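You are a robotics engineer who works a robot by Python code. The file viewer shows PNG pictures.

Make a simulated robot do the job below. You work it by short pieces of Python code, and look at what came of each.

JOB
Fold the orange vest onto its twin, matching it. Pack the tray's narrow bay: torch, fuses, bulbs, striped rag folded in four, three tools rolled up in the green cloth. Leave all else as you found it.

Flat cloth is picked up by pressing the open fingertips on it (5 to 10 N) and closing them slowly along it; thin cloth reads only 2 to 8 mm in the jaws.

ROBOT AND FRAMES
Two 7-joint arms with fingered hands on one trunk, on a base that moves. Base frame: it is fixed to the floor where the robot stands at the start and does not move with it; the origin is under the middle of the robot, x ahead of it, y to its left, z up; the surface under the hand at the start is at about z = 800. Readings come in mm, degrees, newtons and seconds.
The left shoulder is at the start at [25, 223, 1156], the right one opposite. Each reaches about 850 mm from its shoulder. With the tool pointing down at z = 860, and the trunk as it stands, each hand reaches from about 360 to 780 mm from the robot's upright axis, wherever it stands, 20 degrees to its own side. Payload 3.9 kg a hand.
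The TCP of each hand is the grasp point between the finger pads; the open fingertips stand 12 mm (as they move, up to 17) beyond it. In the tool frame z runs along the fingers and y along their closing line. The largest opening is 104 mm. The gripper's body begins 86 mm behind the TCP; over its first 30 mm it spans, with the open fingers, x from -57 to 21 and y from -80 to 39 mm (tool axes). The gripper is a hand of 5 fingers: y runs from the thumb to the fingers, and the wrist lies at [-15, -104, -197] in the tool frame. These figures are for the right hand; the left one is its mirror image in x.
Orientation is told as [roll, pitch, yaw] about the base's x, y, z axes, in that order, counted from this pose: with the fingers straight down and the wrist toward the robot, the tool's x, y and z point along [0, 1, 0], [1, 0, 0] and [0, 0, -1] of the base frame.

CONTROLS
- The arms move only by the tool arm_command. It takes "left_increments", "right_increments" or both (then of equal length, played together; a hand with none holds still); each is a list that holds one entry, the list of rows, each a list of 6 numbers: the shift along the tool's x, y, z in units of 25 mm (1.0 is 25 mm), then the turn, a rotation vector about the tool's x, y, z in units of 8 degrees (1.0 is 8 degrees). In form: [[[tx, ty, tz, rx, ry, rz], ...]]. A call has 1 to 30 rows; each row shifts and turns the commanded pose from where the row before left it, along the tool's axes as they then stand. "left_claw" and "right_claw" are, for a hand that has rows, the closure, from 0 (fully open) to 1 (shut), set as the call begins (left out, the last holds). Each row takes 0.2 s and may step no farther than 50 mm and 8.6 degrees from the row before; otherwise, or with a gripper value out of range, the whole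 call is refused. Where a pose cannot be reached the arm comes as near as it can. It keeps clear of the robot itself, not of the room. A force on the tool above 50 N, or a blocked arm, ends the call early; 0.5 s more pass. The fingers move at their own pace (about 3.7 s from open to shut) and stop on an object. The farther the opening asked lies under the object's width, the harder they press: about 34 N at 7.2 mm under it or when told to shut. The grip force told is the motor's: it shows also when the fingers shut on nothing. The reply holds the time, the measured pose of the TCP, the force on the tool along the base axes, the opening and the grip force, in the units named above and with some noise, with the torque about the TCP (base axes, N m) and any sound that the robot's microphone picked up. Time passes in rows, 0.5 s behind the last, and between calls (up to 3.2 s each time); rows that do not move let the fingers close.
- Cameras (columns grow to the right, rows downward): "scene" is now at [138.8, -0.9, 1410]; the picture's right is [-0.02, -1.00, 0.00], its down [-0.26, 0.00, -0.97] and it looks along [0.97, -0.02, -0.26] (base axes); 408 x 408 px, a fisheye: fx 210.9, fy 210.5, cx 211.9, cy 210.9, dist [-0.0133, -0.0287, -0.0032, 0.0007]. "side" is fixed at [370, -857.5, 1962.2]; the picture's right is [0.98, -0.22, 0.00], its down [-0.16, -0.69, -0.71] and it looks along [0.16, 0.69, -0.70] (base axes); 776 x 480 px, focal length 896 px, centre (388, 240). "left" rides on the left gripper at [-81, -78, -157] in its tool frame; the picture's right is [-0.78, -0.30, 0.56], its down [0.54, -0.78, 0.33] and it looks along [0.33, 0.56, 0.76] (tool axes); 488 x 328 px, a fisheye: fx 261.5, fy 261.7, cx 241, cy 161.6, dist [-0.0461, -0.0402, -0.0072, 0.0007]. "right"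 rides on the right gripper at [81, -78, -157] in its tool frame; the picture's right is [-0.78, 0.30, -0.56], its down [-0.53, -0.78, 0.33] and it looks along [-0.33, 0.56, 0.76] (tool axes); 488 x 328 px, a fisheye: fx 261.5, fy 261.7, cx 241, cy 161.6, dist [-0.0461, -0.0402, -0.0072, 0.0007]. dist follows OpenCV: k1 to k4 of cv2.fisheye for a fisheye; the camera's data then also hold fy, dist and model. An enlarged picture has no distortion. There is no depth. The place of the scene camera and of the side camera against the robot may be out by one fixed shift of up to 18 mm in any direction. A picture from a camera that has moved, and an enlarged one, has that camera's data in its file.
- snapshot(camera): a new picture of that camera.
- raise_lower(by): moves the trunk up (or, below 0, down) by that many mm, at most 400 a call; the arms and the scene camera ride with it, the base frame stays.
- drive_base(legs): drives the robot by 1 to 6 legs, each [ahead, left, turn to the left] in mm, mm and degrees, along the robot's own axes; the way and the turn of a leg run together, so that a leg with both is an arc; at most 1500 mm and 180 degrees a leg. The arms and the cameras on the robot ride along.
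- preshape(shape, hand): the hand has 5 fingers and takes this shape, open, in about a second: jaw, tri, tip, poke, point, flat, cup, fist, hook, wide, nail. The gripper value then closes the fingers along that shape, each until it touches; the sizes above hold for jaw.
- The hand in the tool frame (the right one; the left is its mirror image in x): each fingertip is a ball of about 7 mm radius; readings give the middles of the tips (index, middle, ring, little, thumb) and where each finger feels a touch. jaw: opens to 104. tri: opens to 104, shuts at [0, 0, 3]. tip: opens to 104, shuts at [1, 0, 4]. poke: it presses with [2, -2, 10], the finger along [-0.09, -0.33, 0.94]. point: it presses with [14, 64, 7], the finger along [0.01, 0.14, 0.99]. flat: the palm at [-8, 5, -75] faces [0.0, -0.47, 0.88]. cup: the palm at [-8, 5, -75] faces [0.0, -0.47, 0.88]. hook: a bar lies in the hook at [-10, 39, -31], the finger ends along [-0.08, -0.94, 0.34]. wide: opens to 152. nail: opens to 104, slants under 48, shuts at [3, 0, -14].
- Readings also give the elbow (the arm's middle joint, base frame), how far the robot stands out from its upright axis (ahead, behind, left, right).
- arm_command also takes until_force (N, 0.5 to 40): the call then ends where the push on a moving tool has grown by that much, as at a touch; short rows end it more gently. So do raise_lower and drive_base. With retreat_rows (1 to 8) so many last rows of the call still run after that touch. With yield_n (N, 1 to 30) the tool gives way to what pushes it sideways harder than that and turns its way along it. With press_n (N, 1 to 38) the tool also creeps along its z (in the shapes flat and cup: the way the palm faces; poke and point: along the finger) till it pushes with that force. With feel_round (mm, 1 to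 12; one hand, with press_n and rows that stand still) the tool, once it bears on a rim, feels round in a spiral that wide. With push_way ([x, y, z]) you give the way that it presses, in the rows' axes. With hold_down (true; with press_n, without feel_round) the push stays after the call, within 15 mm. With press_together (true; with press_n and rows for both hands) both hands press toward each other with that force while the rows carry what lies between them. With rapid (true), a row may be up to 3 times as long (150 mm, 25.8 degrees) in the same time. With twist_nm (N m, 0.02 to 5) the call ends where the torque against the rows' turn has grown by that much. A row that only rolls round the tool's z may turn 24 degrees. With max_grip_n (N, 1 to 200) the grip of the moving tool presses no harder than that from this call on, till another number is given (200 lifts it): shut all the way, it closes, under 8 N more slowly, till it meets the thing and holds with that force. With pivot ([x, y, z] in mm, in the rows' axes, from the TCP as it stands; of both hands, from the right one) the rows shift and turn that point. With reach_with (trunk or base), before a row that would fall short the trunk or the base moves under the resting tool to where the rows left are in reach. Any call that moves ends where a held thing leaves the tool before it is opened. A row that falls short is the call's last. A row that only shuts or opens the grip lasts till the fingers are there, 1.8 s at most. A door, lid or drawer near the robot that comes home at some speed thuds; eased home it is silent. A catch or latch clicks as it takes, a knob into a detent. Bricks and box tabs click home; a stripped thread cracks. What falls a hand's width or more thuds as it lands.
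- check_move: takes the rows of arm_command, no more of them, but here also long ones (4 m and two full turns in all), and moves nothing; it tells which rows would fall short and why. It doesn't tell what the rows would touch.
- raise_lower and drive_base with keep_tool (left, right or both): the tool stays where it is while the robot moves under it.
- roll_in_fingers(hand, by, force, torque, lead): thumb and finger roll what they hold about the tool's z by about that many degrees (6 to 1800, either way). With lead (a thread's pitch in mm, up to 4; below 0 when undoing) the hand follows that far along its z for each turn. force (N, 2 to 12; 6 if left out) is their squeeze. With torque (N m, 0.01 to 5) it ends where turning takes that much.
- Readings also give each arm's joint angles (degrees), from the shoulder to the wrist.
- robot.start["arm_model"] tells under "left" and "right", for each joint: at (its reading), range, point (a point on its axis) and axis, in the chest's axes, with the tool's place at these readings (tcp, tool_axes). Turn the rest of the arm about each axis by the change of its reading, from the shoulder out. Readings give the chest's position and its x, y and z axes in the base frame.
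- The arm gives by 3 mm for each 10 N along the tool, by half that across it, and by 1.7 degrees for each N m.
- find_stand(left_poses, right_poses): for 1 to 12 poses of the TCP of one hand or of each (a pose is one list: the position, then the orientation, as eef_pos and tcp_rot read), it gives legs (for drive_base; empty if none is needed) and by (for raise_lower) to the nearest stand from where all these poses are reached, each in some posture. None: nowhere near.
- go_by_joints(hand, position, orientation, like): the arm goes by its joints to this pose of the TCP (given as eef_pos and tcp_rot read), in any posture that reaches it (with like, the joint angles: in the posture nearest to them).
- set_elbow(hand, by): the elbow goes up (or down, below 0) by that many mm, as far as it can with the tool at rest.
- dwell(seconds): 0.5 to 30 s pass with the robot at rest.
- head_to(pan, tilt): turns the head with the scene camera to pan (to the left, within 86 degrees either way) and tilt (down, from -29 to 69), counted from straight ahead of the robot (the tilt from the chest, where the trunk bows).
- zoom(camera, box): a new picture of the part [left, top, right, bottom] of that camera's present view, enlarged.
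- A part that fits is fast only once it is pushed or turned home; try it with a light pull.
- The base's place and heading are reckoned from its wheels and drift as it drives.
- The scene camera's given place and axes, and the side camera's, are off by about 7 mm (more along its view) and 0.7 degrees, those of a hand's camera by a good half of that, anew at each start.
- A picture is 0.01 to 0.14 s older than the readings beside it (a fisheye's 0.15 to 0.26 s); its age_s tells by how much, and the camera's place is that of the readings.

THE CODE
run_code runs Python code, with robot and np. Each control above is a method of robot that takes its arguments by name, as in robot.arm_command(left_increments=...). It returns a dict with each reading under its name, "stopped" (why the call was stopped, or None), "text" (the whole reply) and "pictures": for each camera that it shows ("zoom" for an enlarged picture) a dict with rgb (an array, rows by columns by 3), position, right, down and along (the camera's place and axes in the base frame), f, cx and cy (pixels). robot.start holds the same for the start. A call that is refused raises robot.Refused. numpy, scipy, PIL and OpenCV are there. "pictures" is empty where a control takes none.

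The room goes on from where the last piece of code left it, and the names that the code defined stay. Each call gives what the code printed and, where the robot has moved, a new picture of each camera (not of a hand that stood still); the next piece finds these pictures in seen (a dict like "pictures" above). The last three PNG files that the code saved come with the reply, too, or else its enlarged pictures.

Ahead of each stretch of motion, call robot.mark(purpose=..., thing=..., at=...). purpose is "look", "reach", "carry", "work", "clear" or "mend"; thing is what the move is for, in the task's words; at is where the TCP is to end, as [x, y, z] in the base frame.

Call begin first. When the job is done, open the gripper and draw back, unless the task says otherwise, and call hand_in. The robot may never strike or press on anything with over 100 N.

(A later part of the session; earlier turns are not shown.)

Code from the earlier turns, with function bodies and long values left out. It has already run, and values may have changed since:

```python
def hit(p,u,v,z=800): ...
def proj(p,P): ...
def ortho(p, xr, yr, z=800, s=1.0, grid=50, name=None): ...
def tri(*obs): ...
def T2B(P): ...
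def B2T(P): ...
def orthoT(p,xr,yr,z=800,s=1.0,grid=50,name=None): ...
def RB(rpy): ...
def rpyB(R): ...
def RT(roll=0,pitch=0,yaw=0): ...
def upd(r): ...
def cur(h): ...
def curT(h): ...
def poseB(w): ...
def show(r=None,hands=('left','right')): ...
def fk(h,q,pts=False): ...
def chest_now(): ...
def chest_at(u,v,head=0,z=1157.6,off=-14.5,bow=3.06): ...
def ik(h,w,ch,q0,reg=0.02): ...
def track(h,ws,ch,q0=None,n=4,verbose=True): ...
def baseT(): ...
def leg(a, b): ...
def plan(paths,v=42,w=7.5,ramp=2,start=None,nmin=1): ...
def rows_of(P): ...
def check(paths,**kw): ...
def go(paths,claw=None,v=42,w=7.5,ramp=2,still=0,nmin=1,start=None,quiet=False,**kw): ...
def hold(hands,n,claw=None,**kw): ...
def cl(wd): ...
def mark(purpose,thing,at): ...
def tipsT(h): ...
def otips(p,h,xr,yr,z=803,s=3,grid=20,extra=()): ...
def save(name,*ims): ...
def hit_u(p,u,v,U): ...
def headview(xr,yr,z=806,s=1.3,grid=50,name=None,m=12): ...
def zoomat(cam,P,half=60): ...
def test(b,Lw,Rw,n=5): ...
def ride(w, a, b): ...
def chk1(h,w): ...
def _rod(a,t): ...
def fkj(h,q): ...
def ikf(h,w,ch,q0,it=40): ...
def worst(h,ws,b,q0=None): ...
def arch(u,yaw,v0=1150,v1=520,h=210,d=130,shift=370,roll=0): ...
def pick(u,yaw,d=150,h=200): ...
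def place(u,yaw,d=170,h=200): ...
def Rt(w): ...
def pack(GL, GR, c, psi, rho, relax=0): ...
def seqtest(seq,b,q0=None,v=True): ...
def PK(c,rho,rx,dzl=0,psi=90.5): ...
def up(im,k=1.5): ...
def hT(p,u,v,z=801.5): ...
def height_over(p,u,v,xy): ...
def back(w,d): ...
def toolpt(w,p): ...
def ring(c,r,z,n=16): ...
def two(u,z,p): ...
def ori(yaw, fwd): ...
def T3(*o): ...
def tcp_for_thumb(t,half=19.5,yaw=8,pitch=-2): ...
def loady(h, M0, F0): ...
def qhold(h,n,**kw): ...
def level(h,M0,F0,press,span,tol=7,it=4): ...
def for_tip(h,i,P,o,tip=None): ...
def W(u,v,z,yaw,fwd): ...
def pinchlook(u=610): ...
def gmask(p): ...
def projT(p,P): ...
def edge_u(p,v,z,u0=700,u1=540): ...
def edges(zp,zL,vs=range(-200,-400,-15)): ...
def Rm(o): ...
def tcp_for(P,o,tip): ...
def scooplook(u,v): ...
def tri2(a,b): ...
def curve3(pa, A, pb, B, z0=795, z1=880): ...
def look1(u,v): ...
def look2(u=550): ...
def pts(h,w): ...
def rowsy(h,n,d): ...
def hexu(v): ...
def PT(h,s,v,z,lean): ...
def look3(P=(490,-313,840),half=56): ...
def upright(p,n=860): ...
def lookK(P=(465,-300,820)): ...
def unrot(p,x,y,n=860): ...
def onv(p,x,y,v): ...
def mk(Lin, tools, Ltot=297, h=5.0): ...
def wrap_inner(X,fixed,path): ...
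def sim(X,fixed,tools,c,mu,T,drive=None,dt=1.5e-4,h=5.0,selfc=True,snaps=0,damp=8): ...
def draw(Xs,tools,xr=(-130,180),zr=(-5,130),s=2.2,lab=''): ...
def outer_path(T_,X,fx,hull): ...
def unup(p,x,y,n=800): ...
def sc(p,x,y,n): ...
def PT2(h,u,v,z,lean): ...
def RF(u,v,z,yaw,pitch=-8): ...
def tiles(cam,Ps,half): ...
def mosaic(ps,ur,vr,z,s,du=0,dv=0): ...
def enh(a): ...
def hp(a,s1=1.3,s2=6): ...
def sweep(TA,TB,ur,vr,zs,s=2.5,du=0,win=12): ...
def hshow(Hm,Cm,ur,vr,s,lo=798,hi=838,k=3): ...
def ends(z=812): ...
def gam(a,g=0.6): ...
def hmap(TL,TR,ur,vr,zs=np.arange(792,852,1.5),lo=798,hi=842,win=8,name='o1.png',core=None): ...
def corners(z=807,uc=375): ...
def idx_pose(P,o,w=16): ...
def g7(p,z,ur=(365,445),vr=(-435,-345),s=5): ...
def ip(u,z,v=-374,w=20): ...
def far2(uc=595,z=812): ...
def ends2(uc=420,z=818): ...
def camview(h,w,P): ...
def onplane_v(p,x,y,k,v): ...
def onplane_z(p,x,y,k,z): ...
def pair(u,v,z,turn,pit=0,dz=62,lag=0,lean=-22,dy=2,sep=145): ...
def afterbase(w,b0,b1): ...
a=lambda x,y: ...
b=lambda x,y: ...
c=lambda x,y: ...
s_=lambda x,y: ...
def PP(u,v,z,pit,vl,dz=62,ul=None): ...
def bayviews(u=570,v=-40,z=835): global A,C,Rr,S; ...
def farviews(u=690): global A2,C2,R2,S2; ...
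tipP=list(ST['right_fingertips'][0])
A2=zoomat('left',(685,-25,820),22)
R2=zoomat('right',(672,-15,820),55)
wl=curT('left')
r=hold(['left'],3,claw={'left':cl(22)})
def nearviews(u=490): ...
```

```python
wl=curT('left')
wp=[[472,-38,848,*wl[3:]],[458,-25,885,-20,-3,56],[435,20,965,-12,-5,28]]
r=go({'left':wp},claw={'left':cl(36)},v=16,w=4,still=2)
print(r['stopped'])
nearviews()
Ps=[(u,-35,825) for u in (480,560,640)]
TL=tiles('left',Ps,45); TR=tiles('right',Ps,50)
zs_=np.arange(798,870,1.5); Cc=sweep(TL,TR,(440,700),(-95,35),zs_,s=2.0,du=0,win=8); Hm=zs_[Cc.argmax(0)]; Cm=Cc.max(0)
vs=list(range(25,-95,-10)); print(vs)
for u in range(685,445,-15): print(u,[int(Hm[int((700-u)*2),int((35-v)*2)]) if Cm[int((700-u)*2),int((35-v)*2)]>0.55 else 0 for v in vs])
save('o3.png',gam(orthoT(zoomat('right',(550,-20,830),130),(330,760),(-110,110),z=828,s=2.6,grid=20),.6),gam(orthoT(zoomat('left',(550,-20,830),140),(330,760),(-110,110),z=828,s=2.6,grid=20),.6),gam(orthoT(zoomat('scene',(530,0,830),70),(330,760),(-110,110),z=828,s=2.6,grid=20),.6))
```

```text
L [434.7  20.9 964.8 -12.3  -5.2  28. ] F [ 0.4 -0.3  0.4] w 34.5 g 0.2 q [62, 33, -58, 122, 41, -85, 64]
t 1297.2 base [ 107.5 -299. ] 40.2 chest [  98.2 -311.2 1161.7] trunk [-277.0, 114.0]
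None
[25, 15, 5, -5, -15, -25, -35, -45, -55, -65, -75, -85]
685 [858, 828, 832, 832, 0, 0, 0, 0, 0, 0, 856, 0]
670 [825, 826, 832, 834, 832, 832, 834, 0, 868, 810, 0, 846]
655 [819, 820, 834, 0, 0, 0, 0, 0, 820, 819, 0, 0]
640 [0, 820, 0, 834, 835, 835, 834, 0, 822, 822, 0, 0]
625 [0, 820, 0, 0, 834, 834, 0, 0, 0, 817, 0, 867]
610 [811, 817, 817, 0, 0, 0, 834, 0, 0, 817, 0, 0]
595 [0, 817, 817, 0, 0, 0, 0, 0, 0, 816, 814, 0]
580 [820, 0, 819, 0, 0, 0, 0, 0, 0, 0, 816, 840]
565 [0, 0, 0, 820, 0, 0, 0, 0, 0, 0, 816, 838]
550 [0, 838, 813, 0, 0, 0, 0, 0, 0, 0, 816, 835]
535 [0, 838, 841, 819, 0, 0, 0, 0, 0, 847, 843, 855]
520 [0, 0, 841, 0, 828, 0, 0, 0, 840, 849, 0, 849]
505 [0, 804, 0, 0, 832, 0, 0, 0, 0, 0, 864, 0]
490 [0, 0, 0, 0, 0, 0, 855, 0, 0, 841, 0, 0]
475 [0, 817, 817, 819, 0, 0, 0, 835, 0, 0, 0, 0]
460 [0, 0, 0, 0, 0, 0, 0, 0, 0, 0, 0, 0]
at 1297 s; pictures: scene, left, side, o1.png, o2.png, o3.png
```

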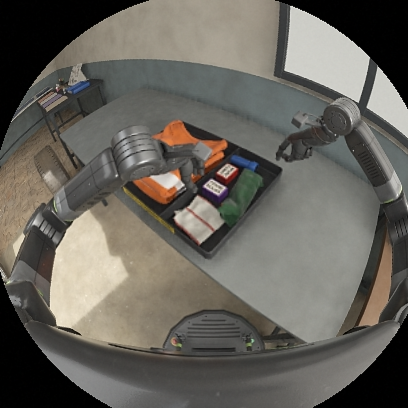

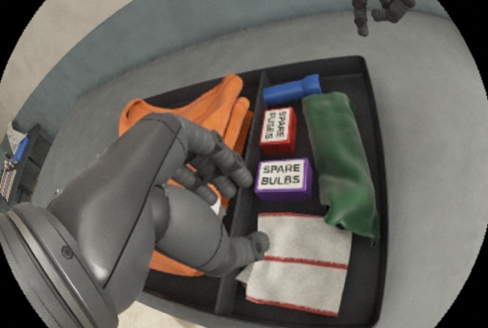

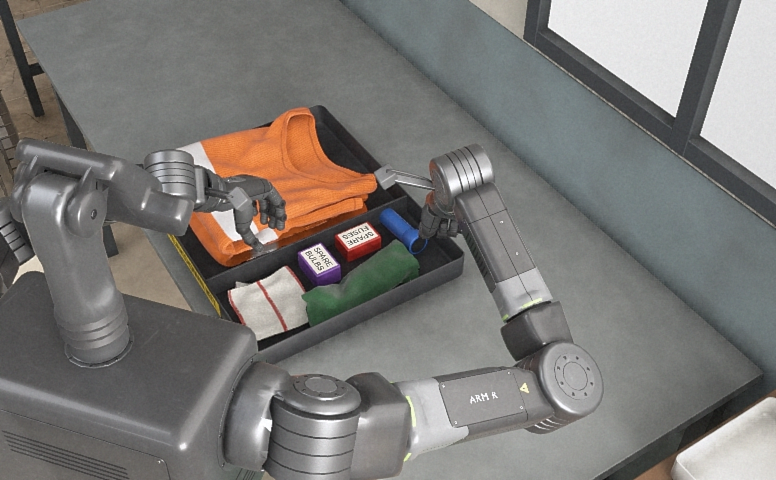

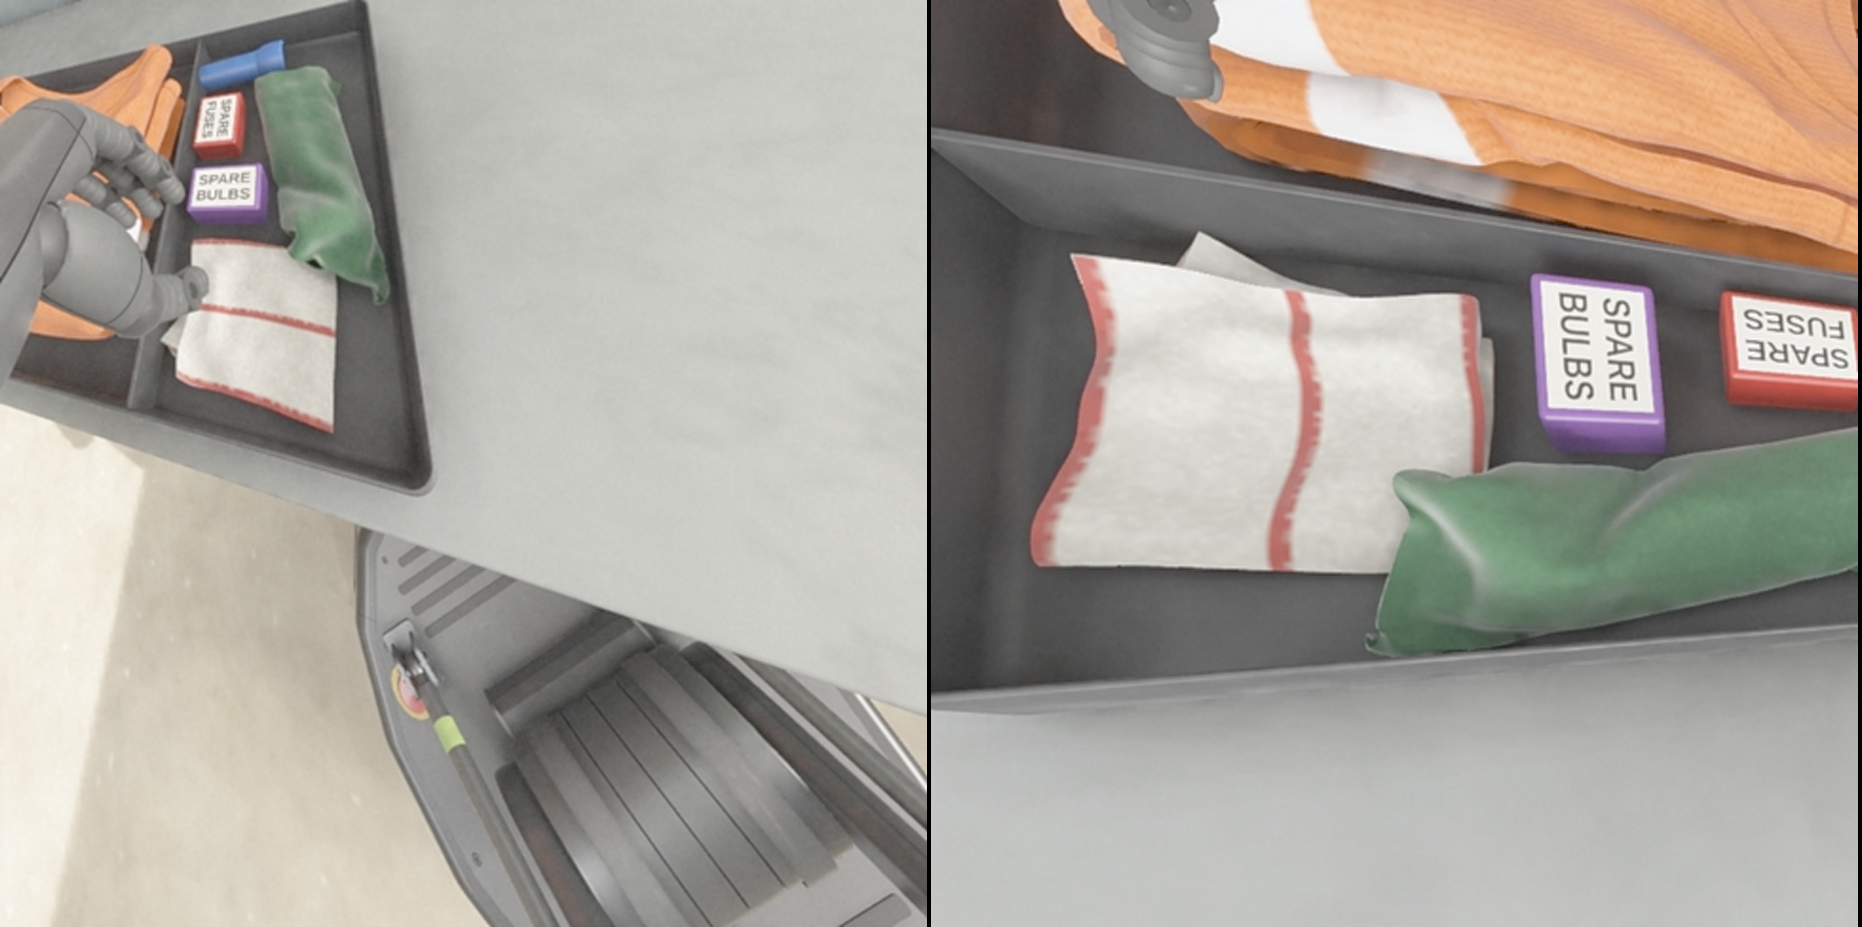

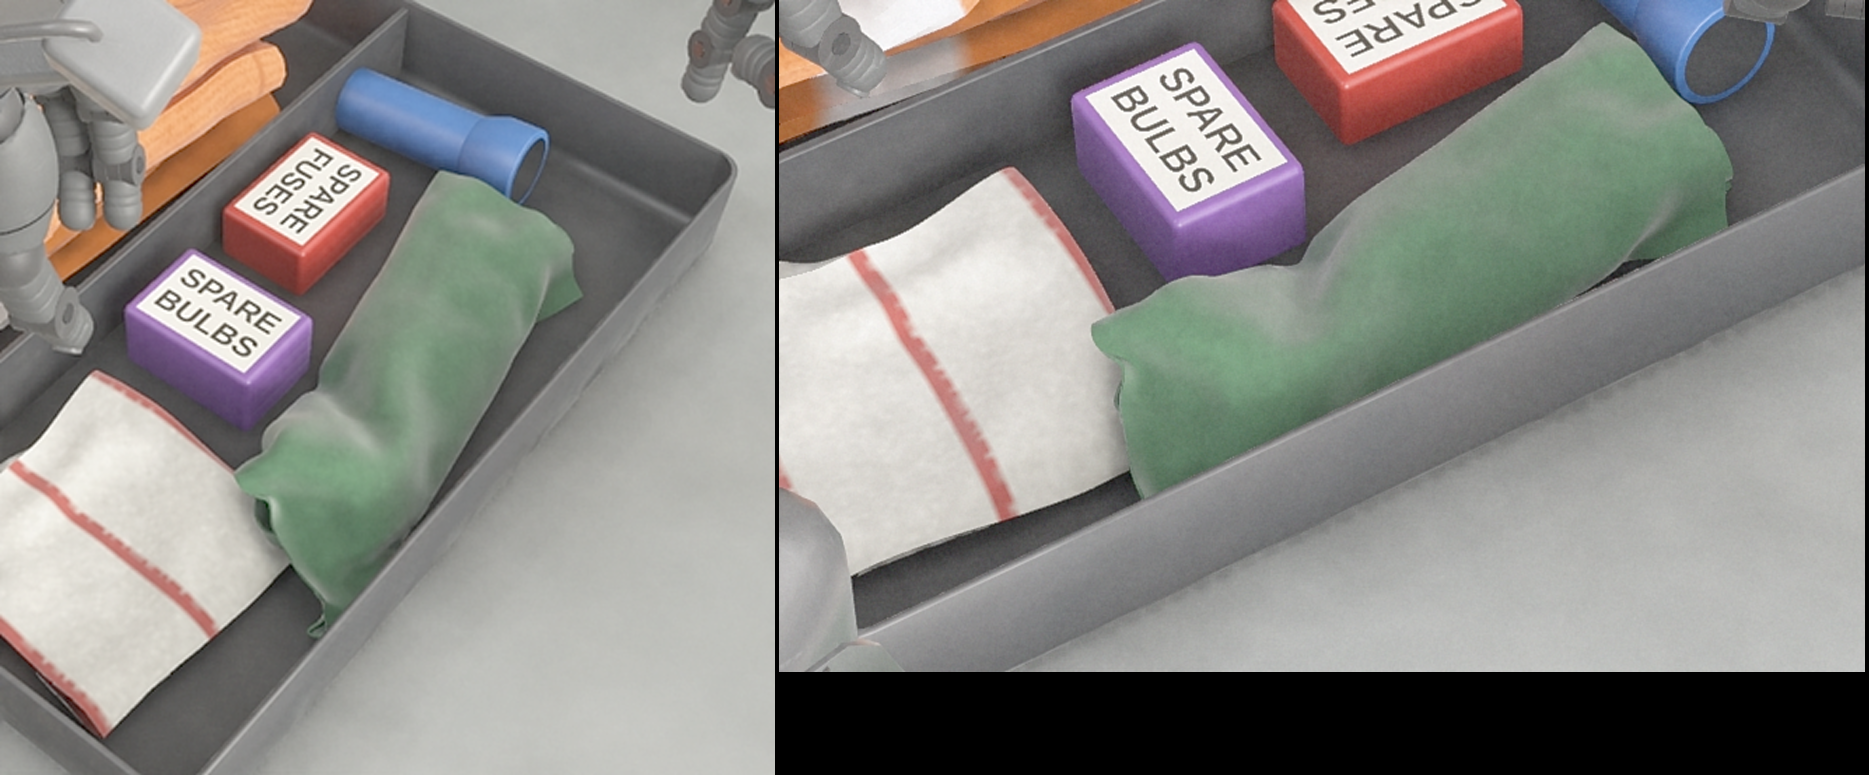

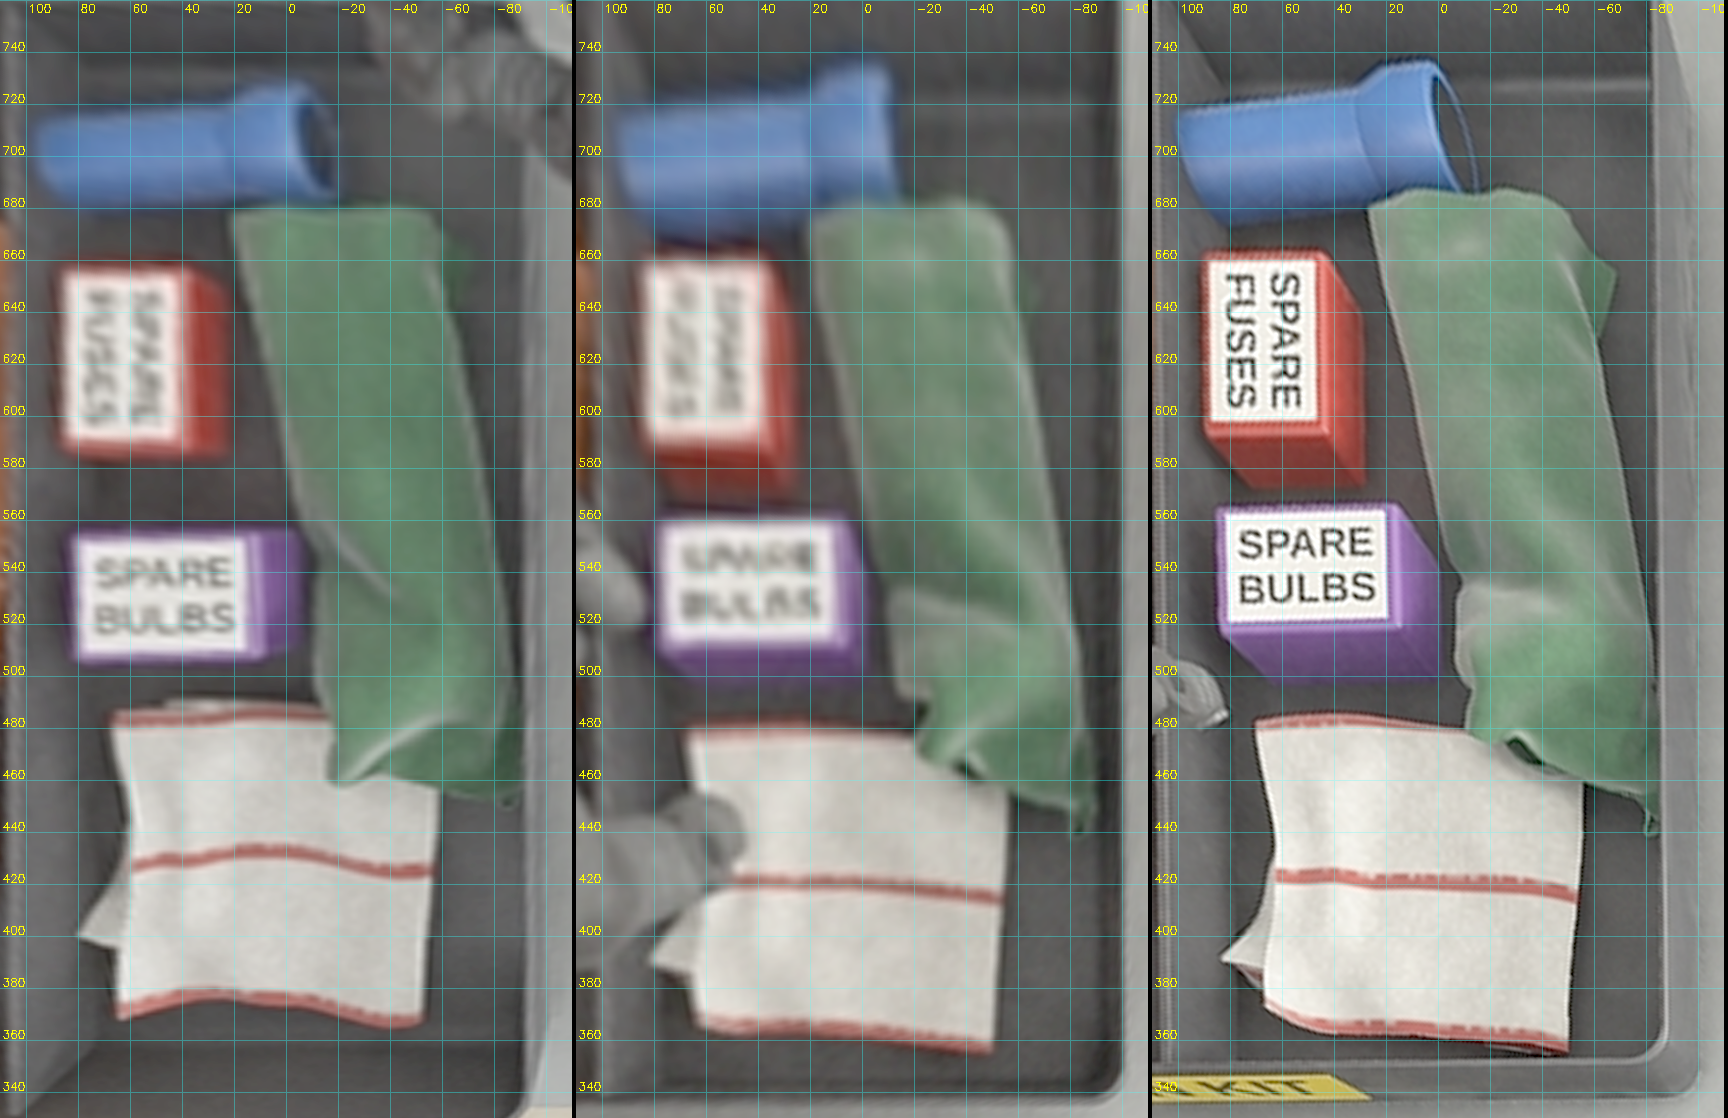

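```python
save('o1.png',up(gam(zoomat('left',(475,-50,825),32)['rgb'],.5),1.3),up(gam(zoomat('scene',(475,-50,825),18)['rgb'],.5),1.55),up(gam(zoomat('right',(670,-20,825),35)['rgb'],.5),1.3))
save('o2.png',up(gam(zoomat('side',(540,200,880),125)['rgb'],.8),2.2))
p=robot.snapshot(camera='scene')['pictures']['scene']; save('o3.png',up(gam(p['rgb'],.8),2.6))
```

```text
at 1297 s; pictures: o1.png, o2.png, o3.png
```

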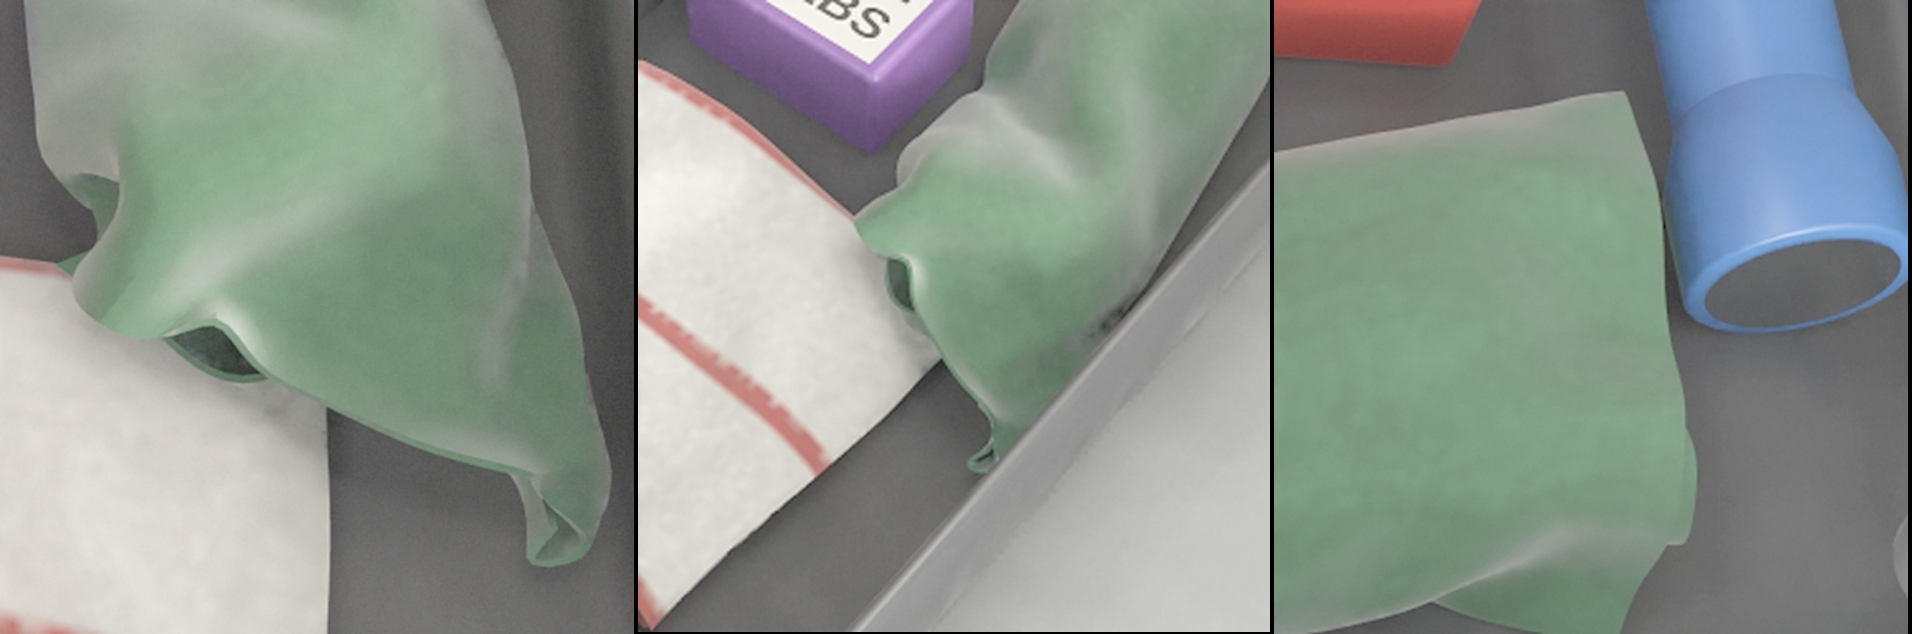

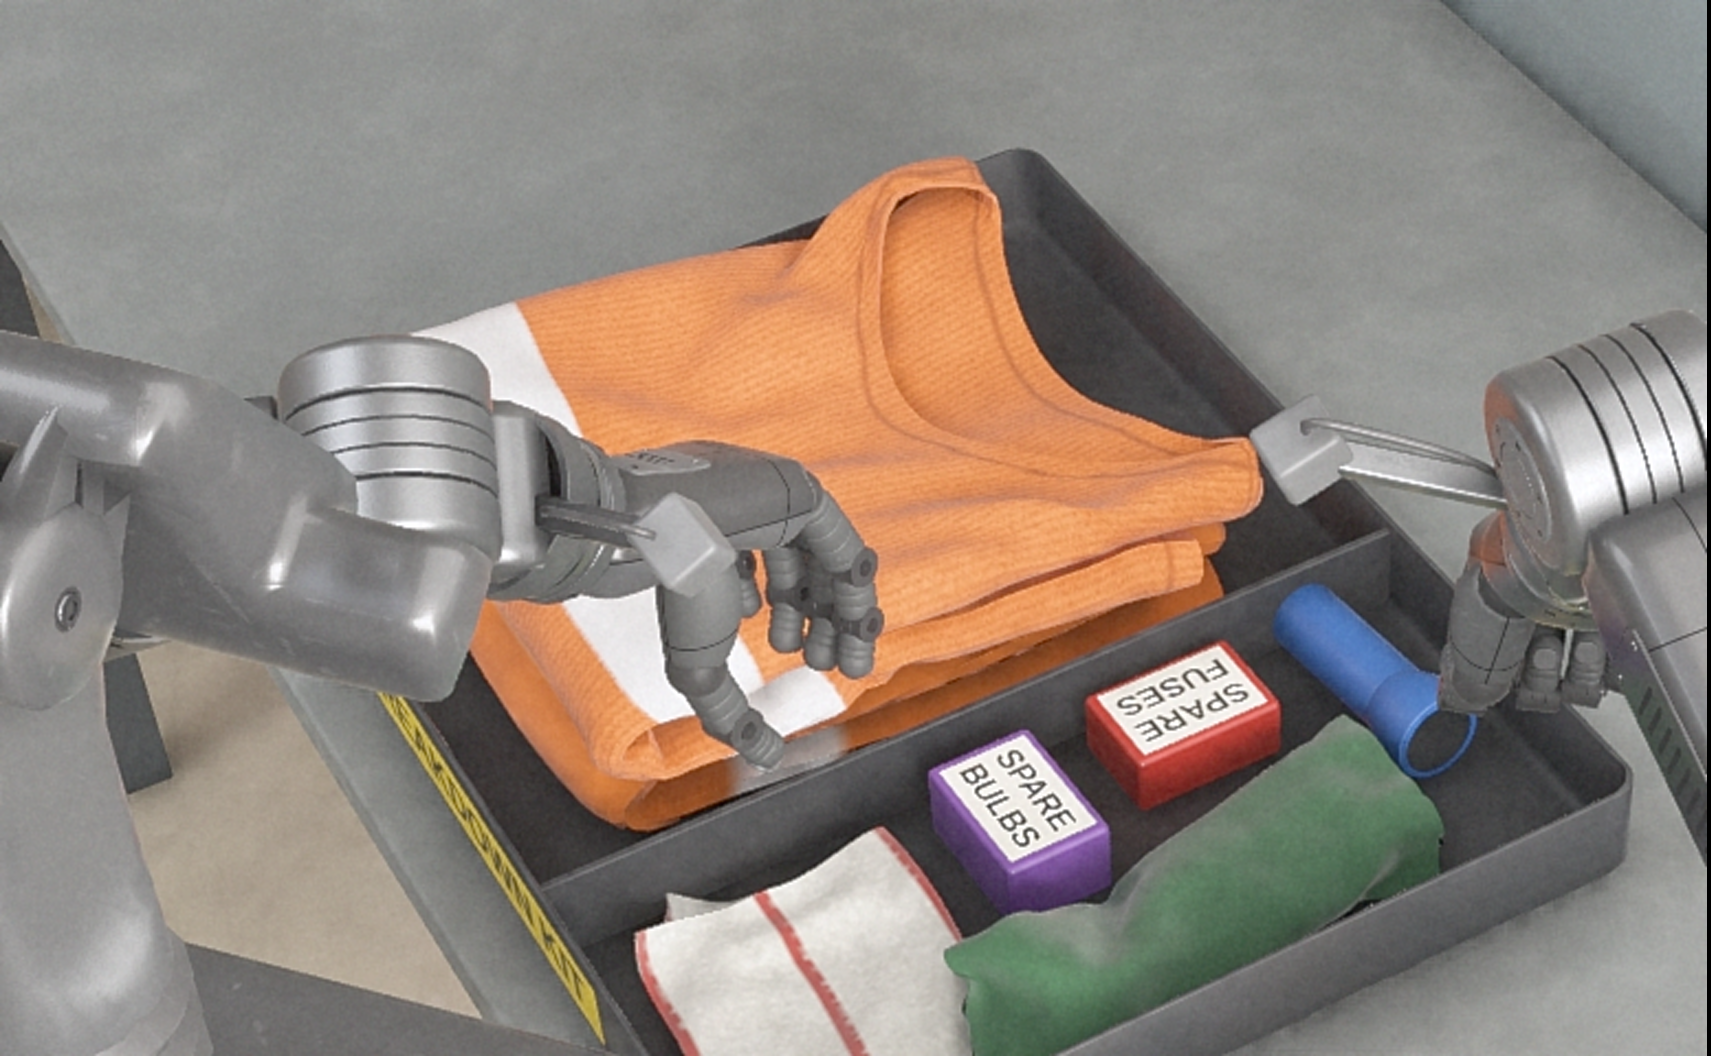

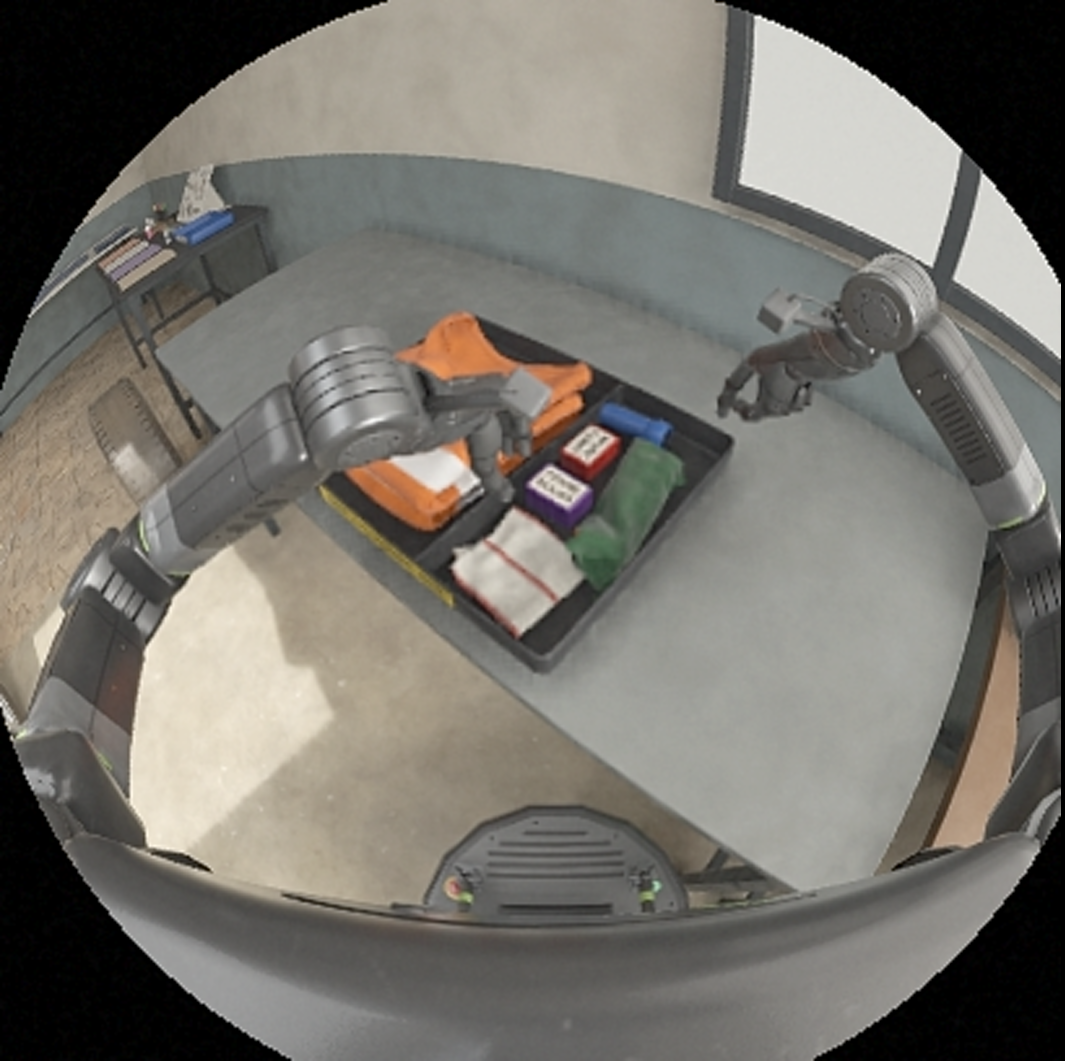

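```python
mark('clear','the packed tray',(560,-290,995))
r=upd(robot.preshape(shape='jaw',hand='right'))
paths={'left':[[370,75,990,-6,-3,35],[240,170,995,0,0,40]],'right':[[610,-210,985,3,6,48],[570,-290,995,0,0,40]]}
print(check(paths,v=30)['text'][:60])
r=go(paths,claw={'left':0.0,'right':0.0},v=28,still=6)
print(r['stopped'])
save('o1.png',up(gam(zoomat('side',(540,160,860),150)['rgb'],.8),2.2))
save('o2.png',up(gam(zoomat('scene',(540,150,850),85)['rgb'],.75),2.6))
```

```text
11 rows; every row is in reach
left fingertips at the last pose, as now bent (base frame): [[192.0, 255.0, 991.0], [177.0, 264.0, 991.0], [164.0, 272.0, 994.0], [151.0, 282.0, 1007.0], [160.0, 215.0, 992.0]]
right fingertips at the last pose, as now bent (base frame): [[658.0, -41.0, 992.0], [672.0, -50.0, 991.0], [684.0, -62.0, 994.0], [695.0, -73.0, 1011.0], [601.0, -144.0, 993.0]]
every row is in reach
left fingertips at the last pose, as n
L [239.6 170.4 995.1   0.    0.1  40. ] F [0.2 0.  0.6] w 96.6 g 0.1 q [58, 71, -44, 134, 60, -86, 55]
R [ 570.7 -290.   994.9    0.     0.    39.8] F [0.2 0.3 0.4] w 99.1 g 0.1 q [45, 79, -30, 141, 63, -84, 57]
t 1302.6 base [ 107.5 -299. ] 40.2 chest [  96.3 -312.1 1163.3] trunk [-277.0, 114.0]
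None
at 1305 s; pictures: scene, right, left, side, o1.png, o2.png
```

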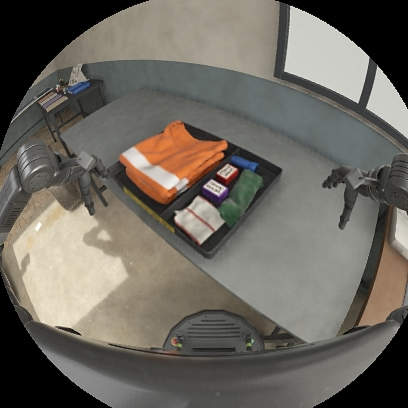

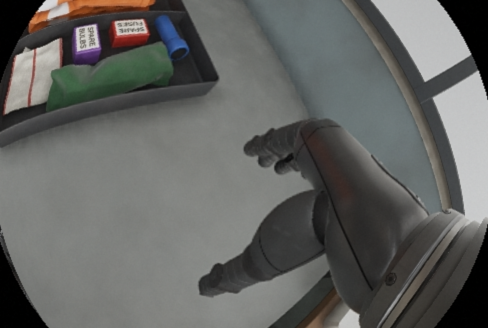

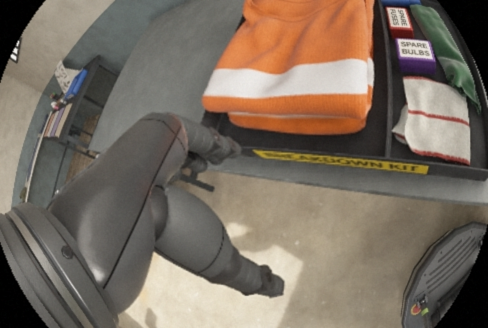

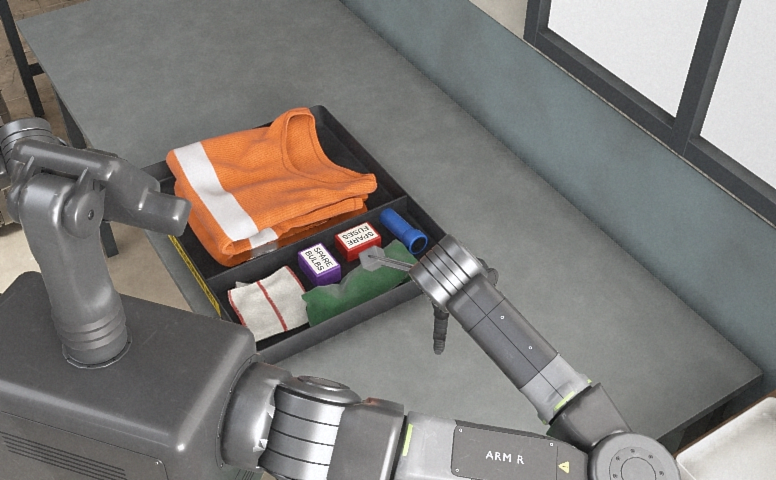

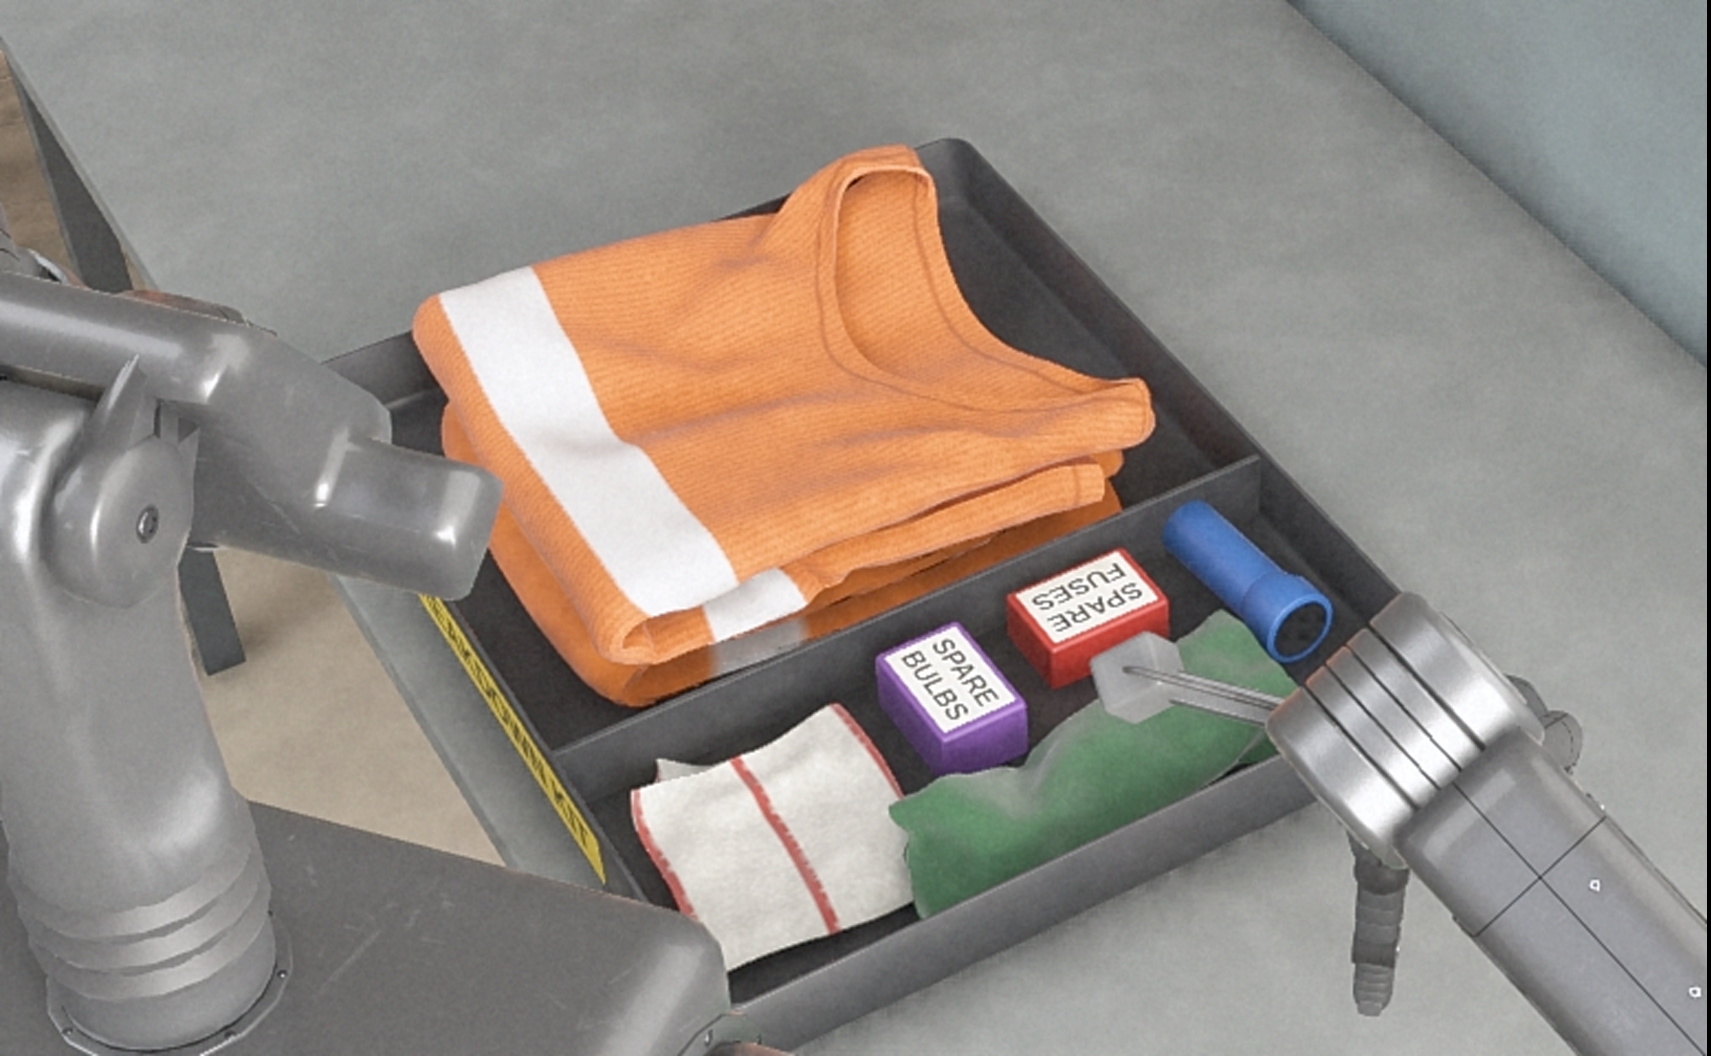

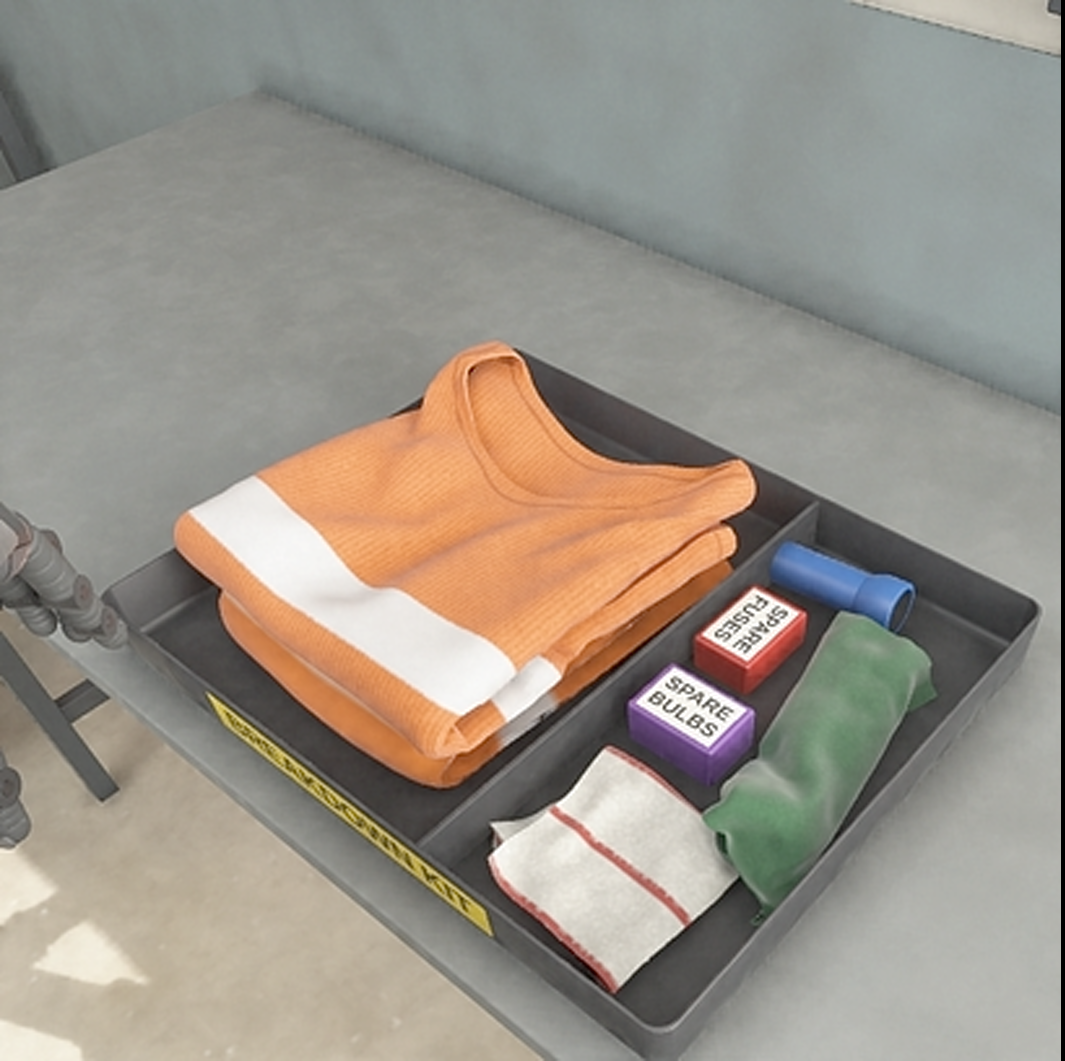

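Request:
hand_in()

```text
Handed in.
```

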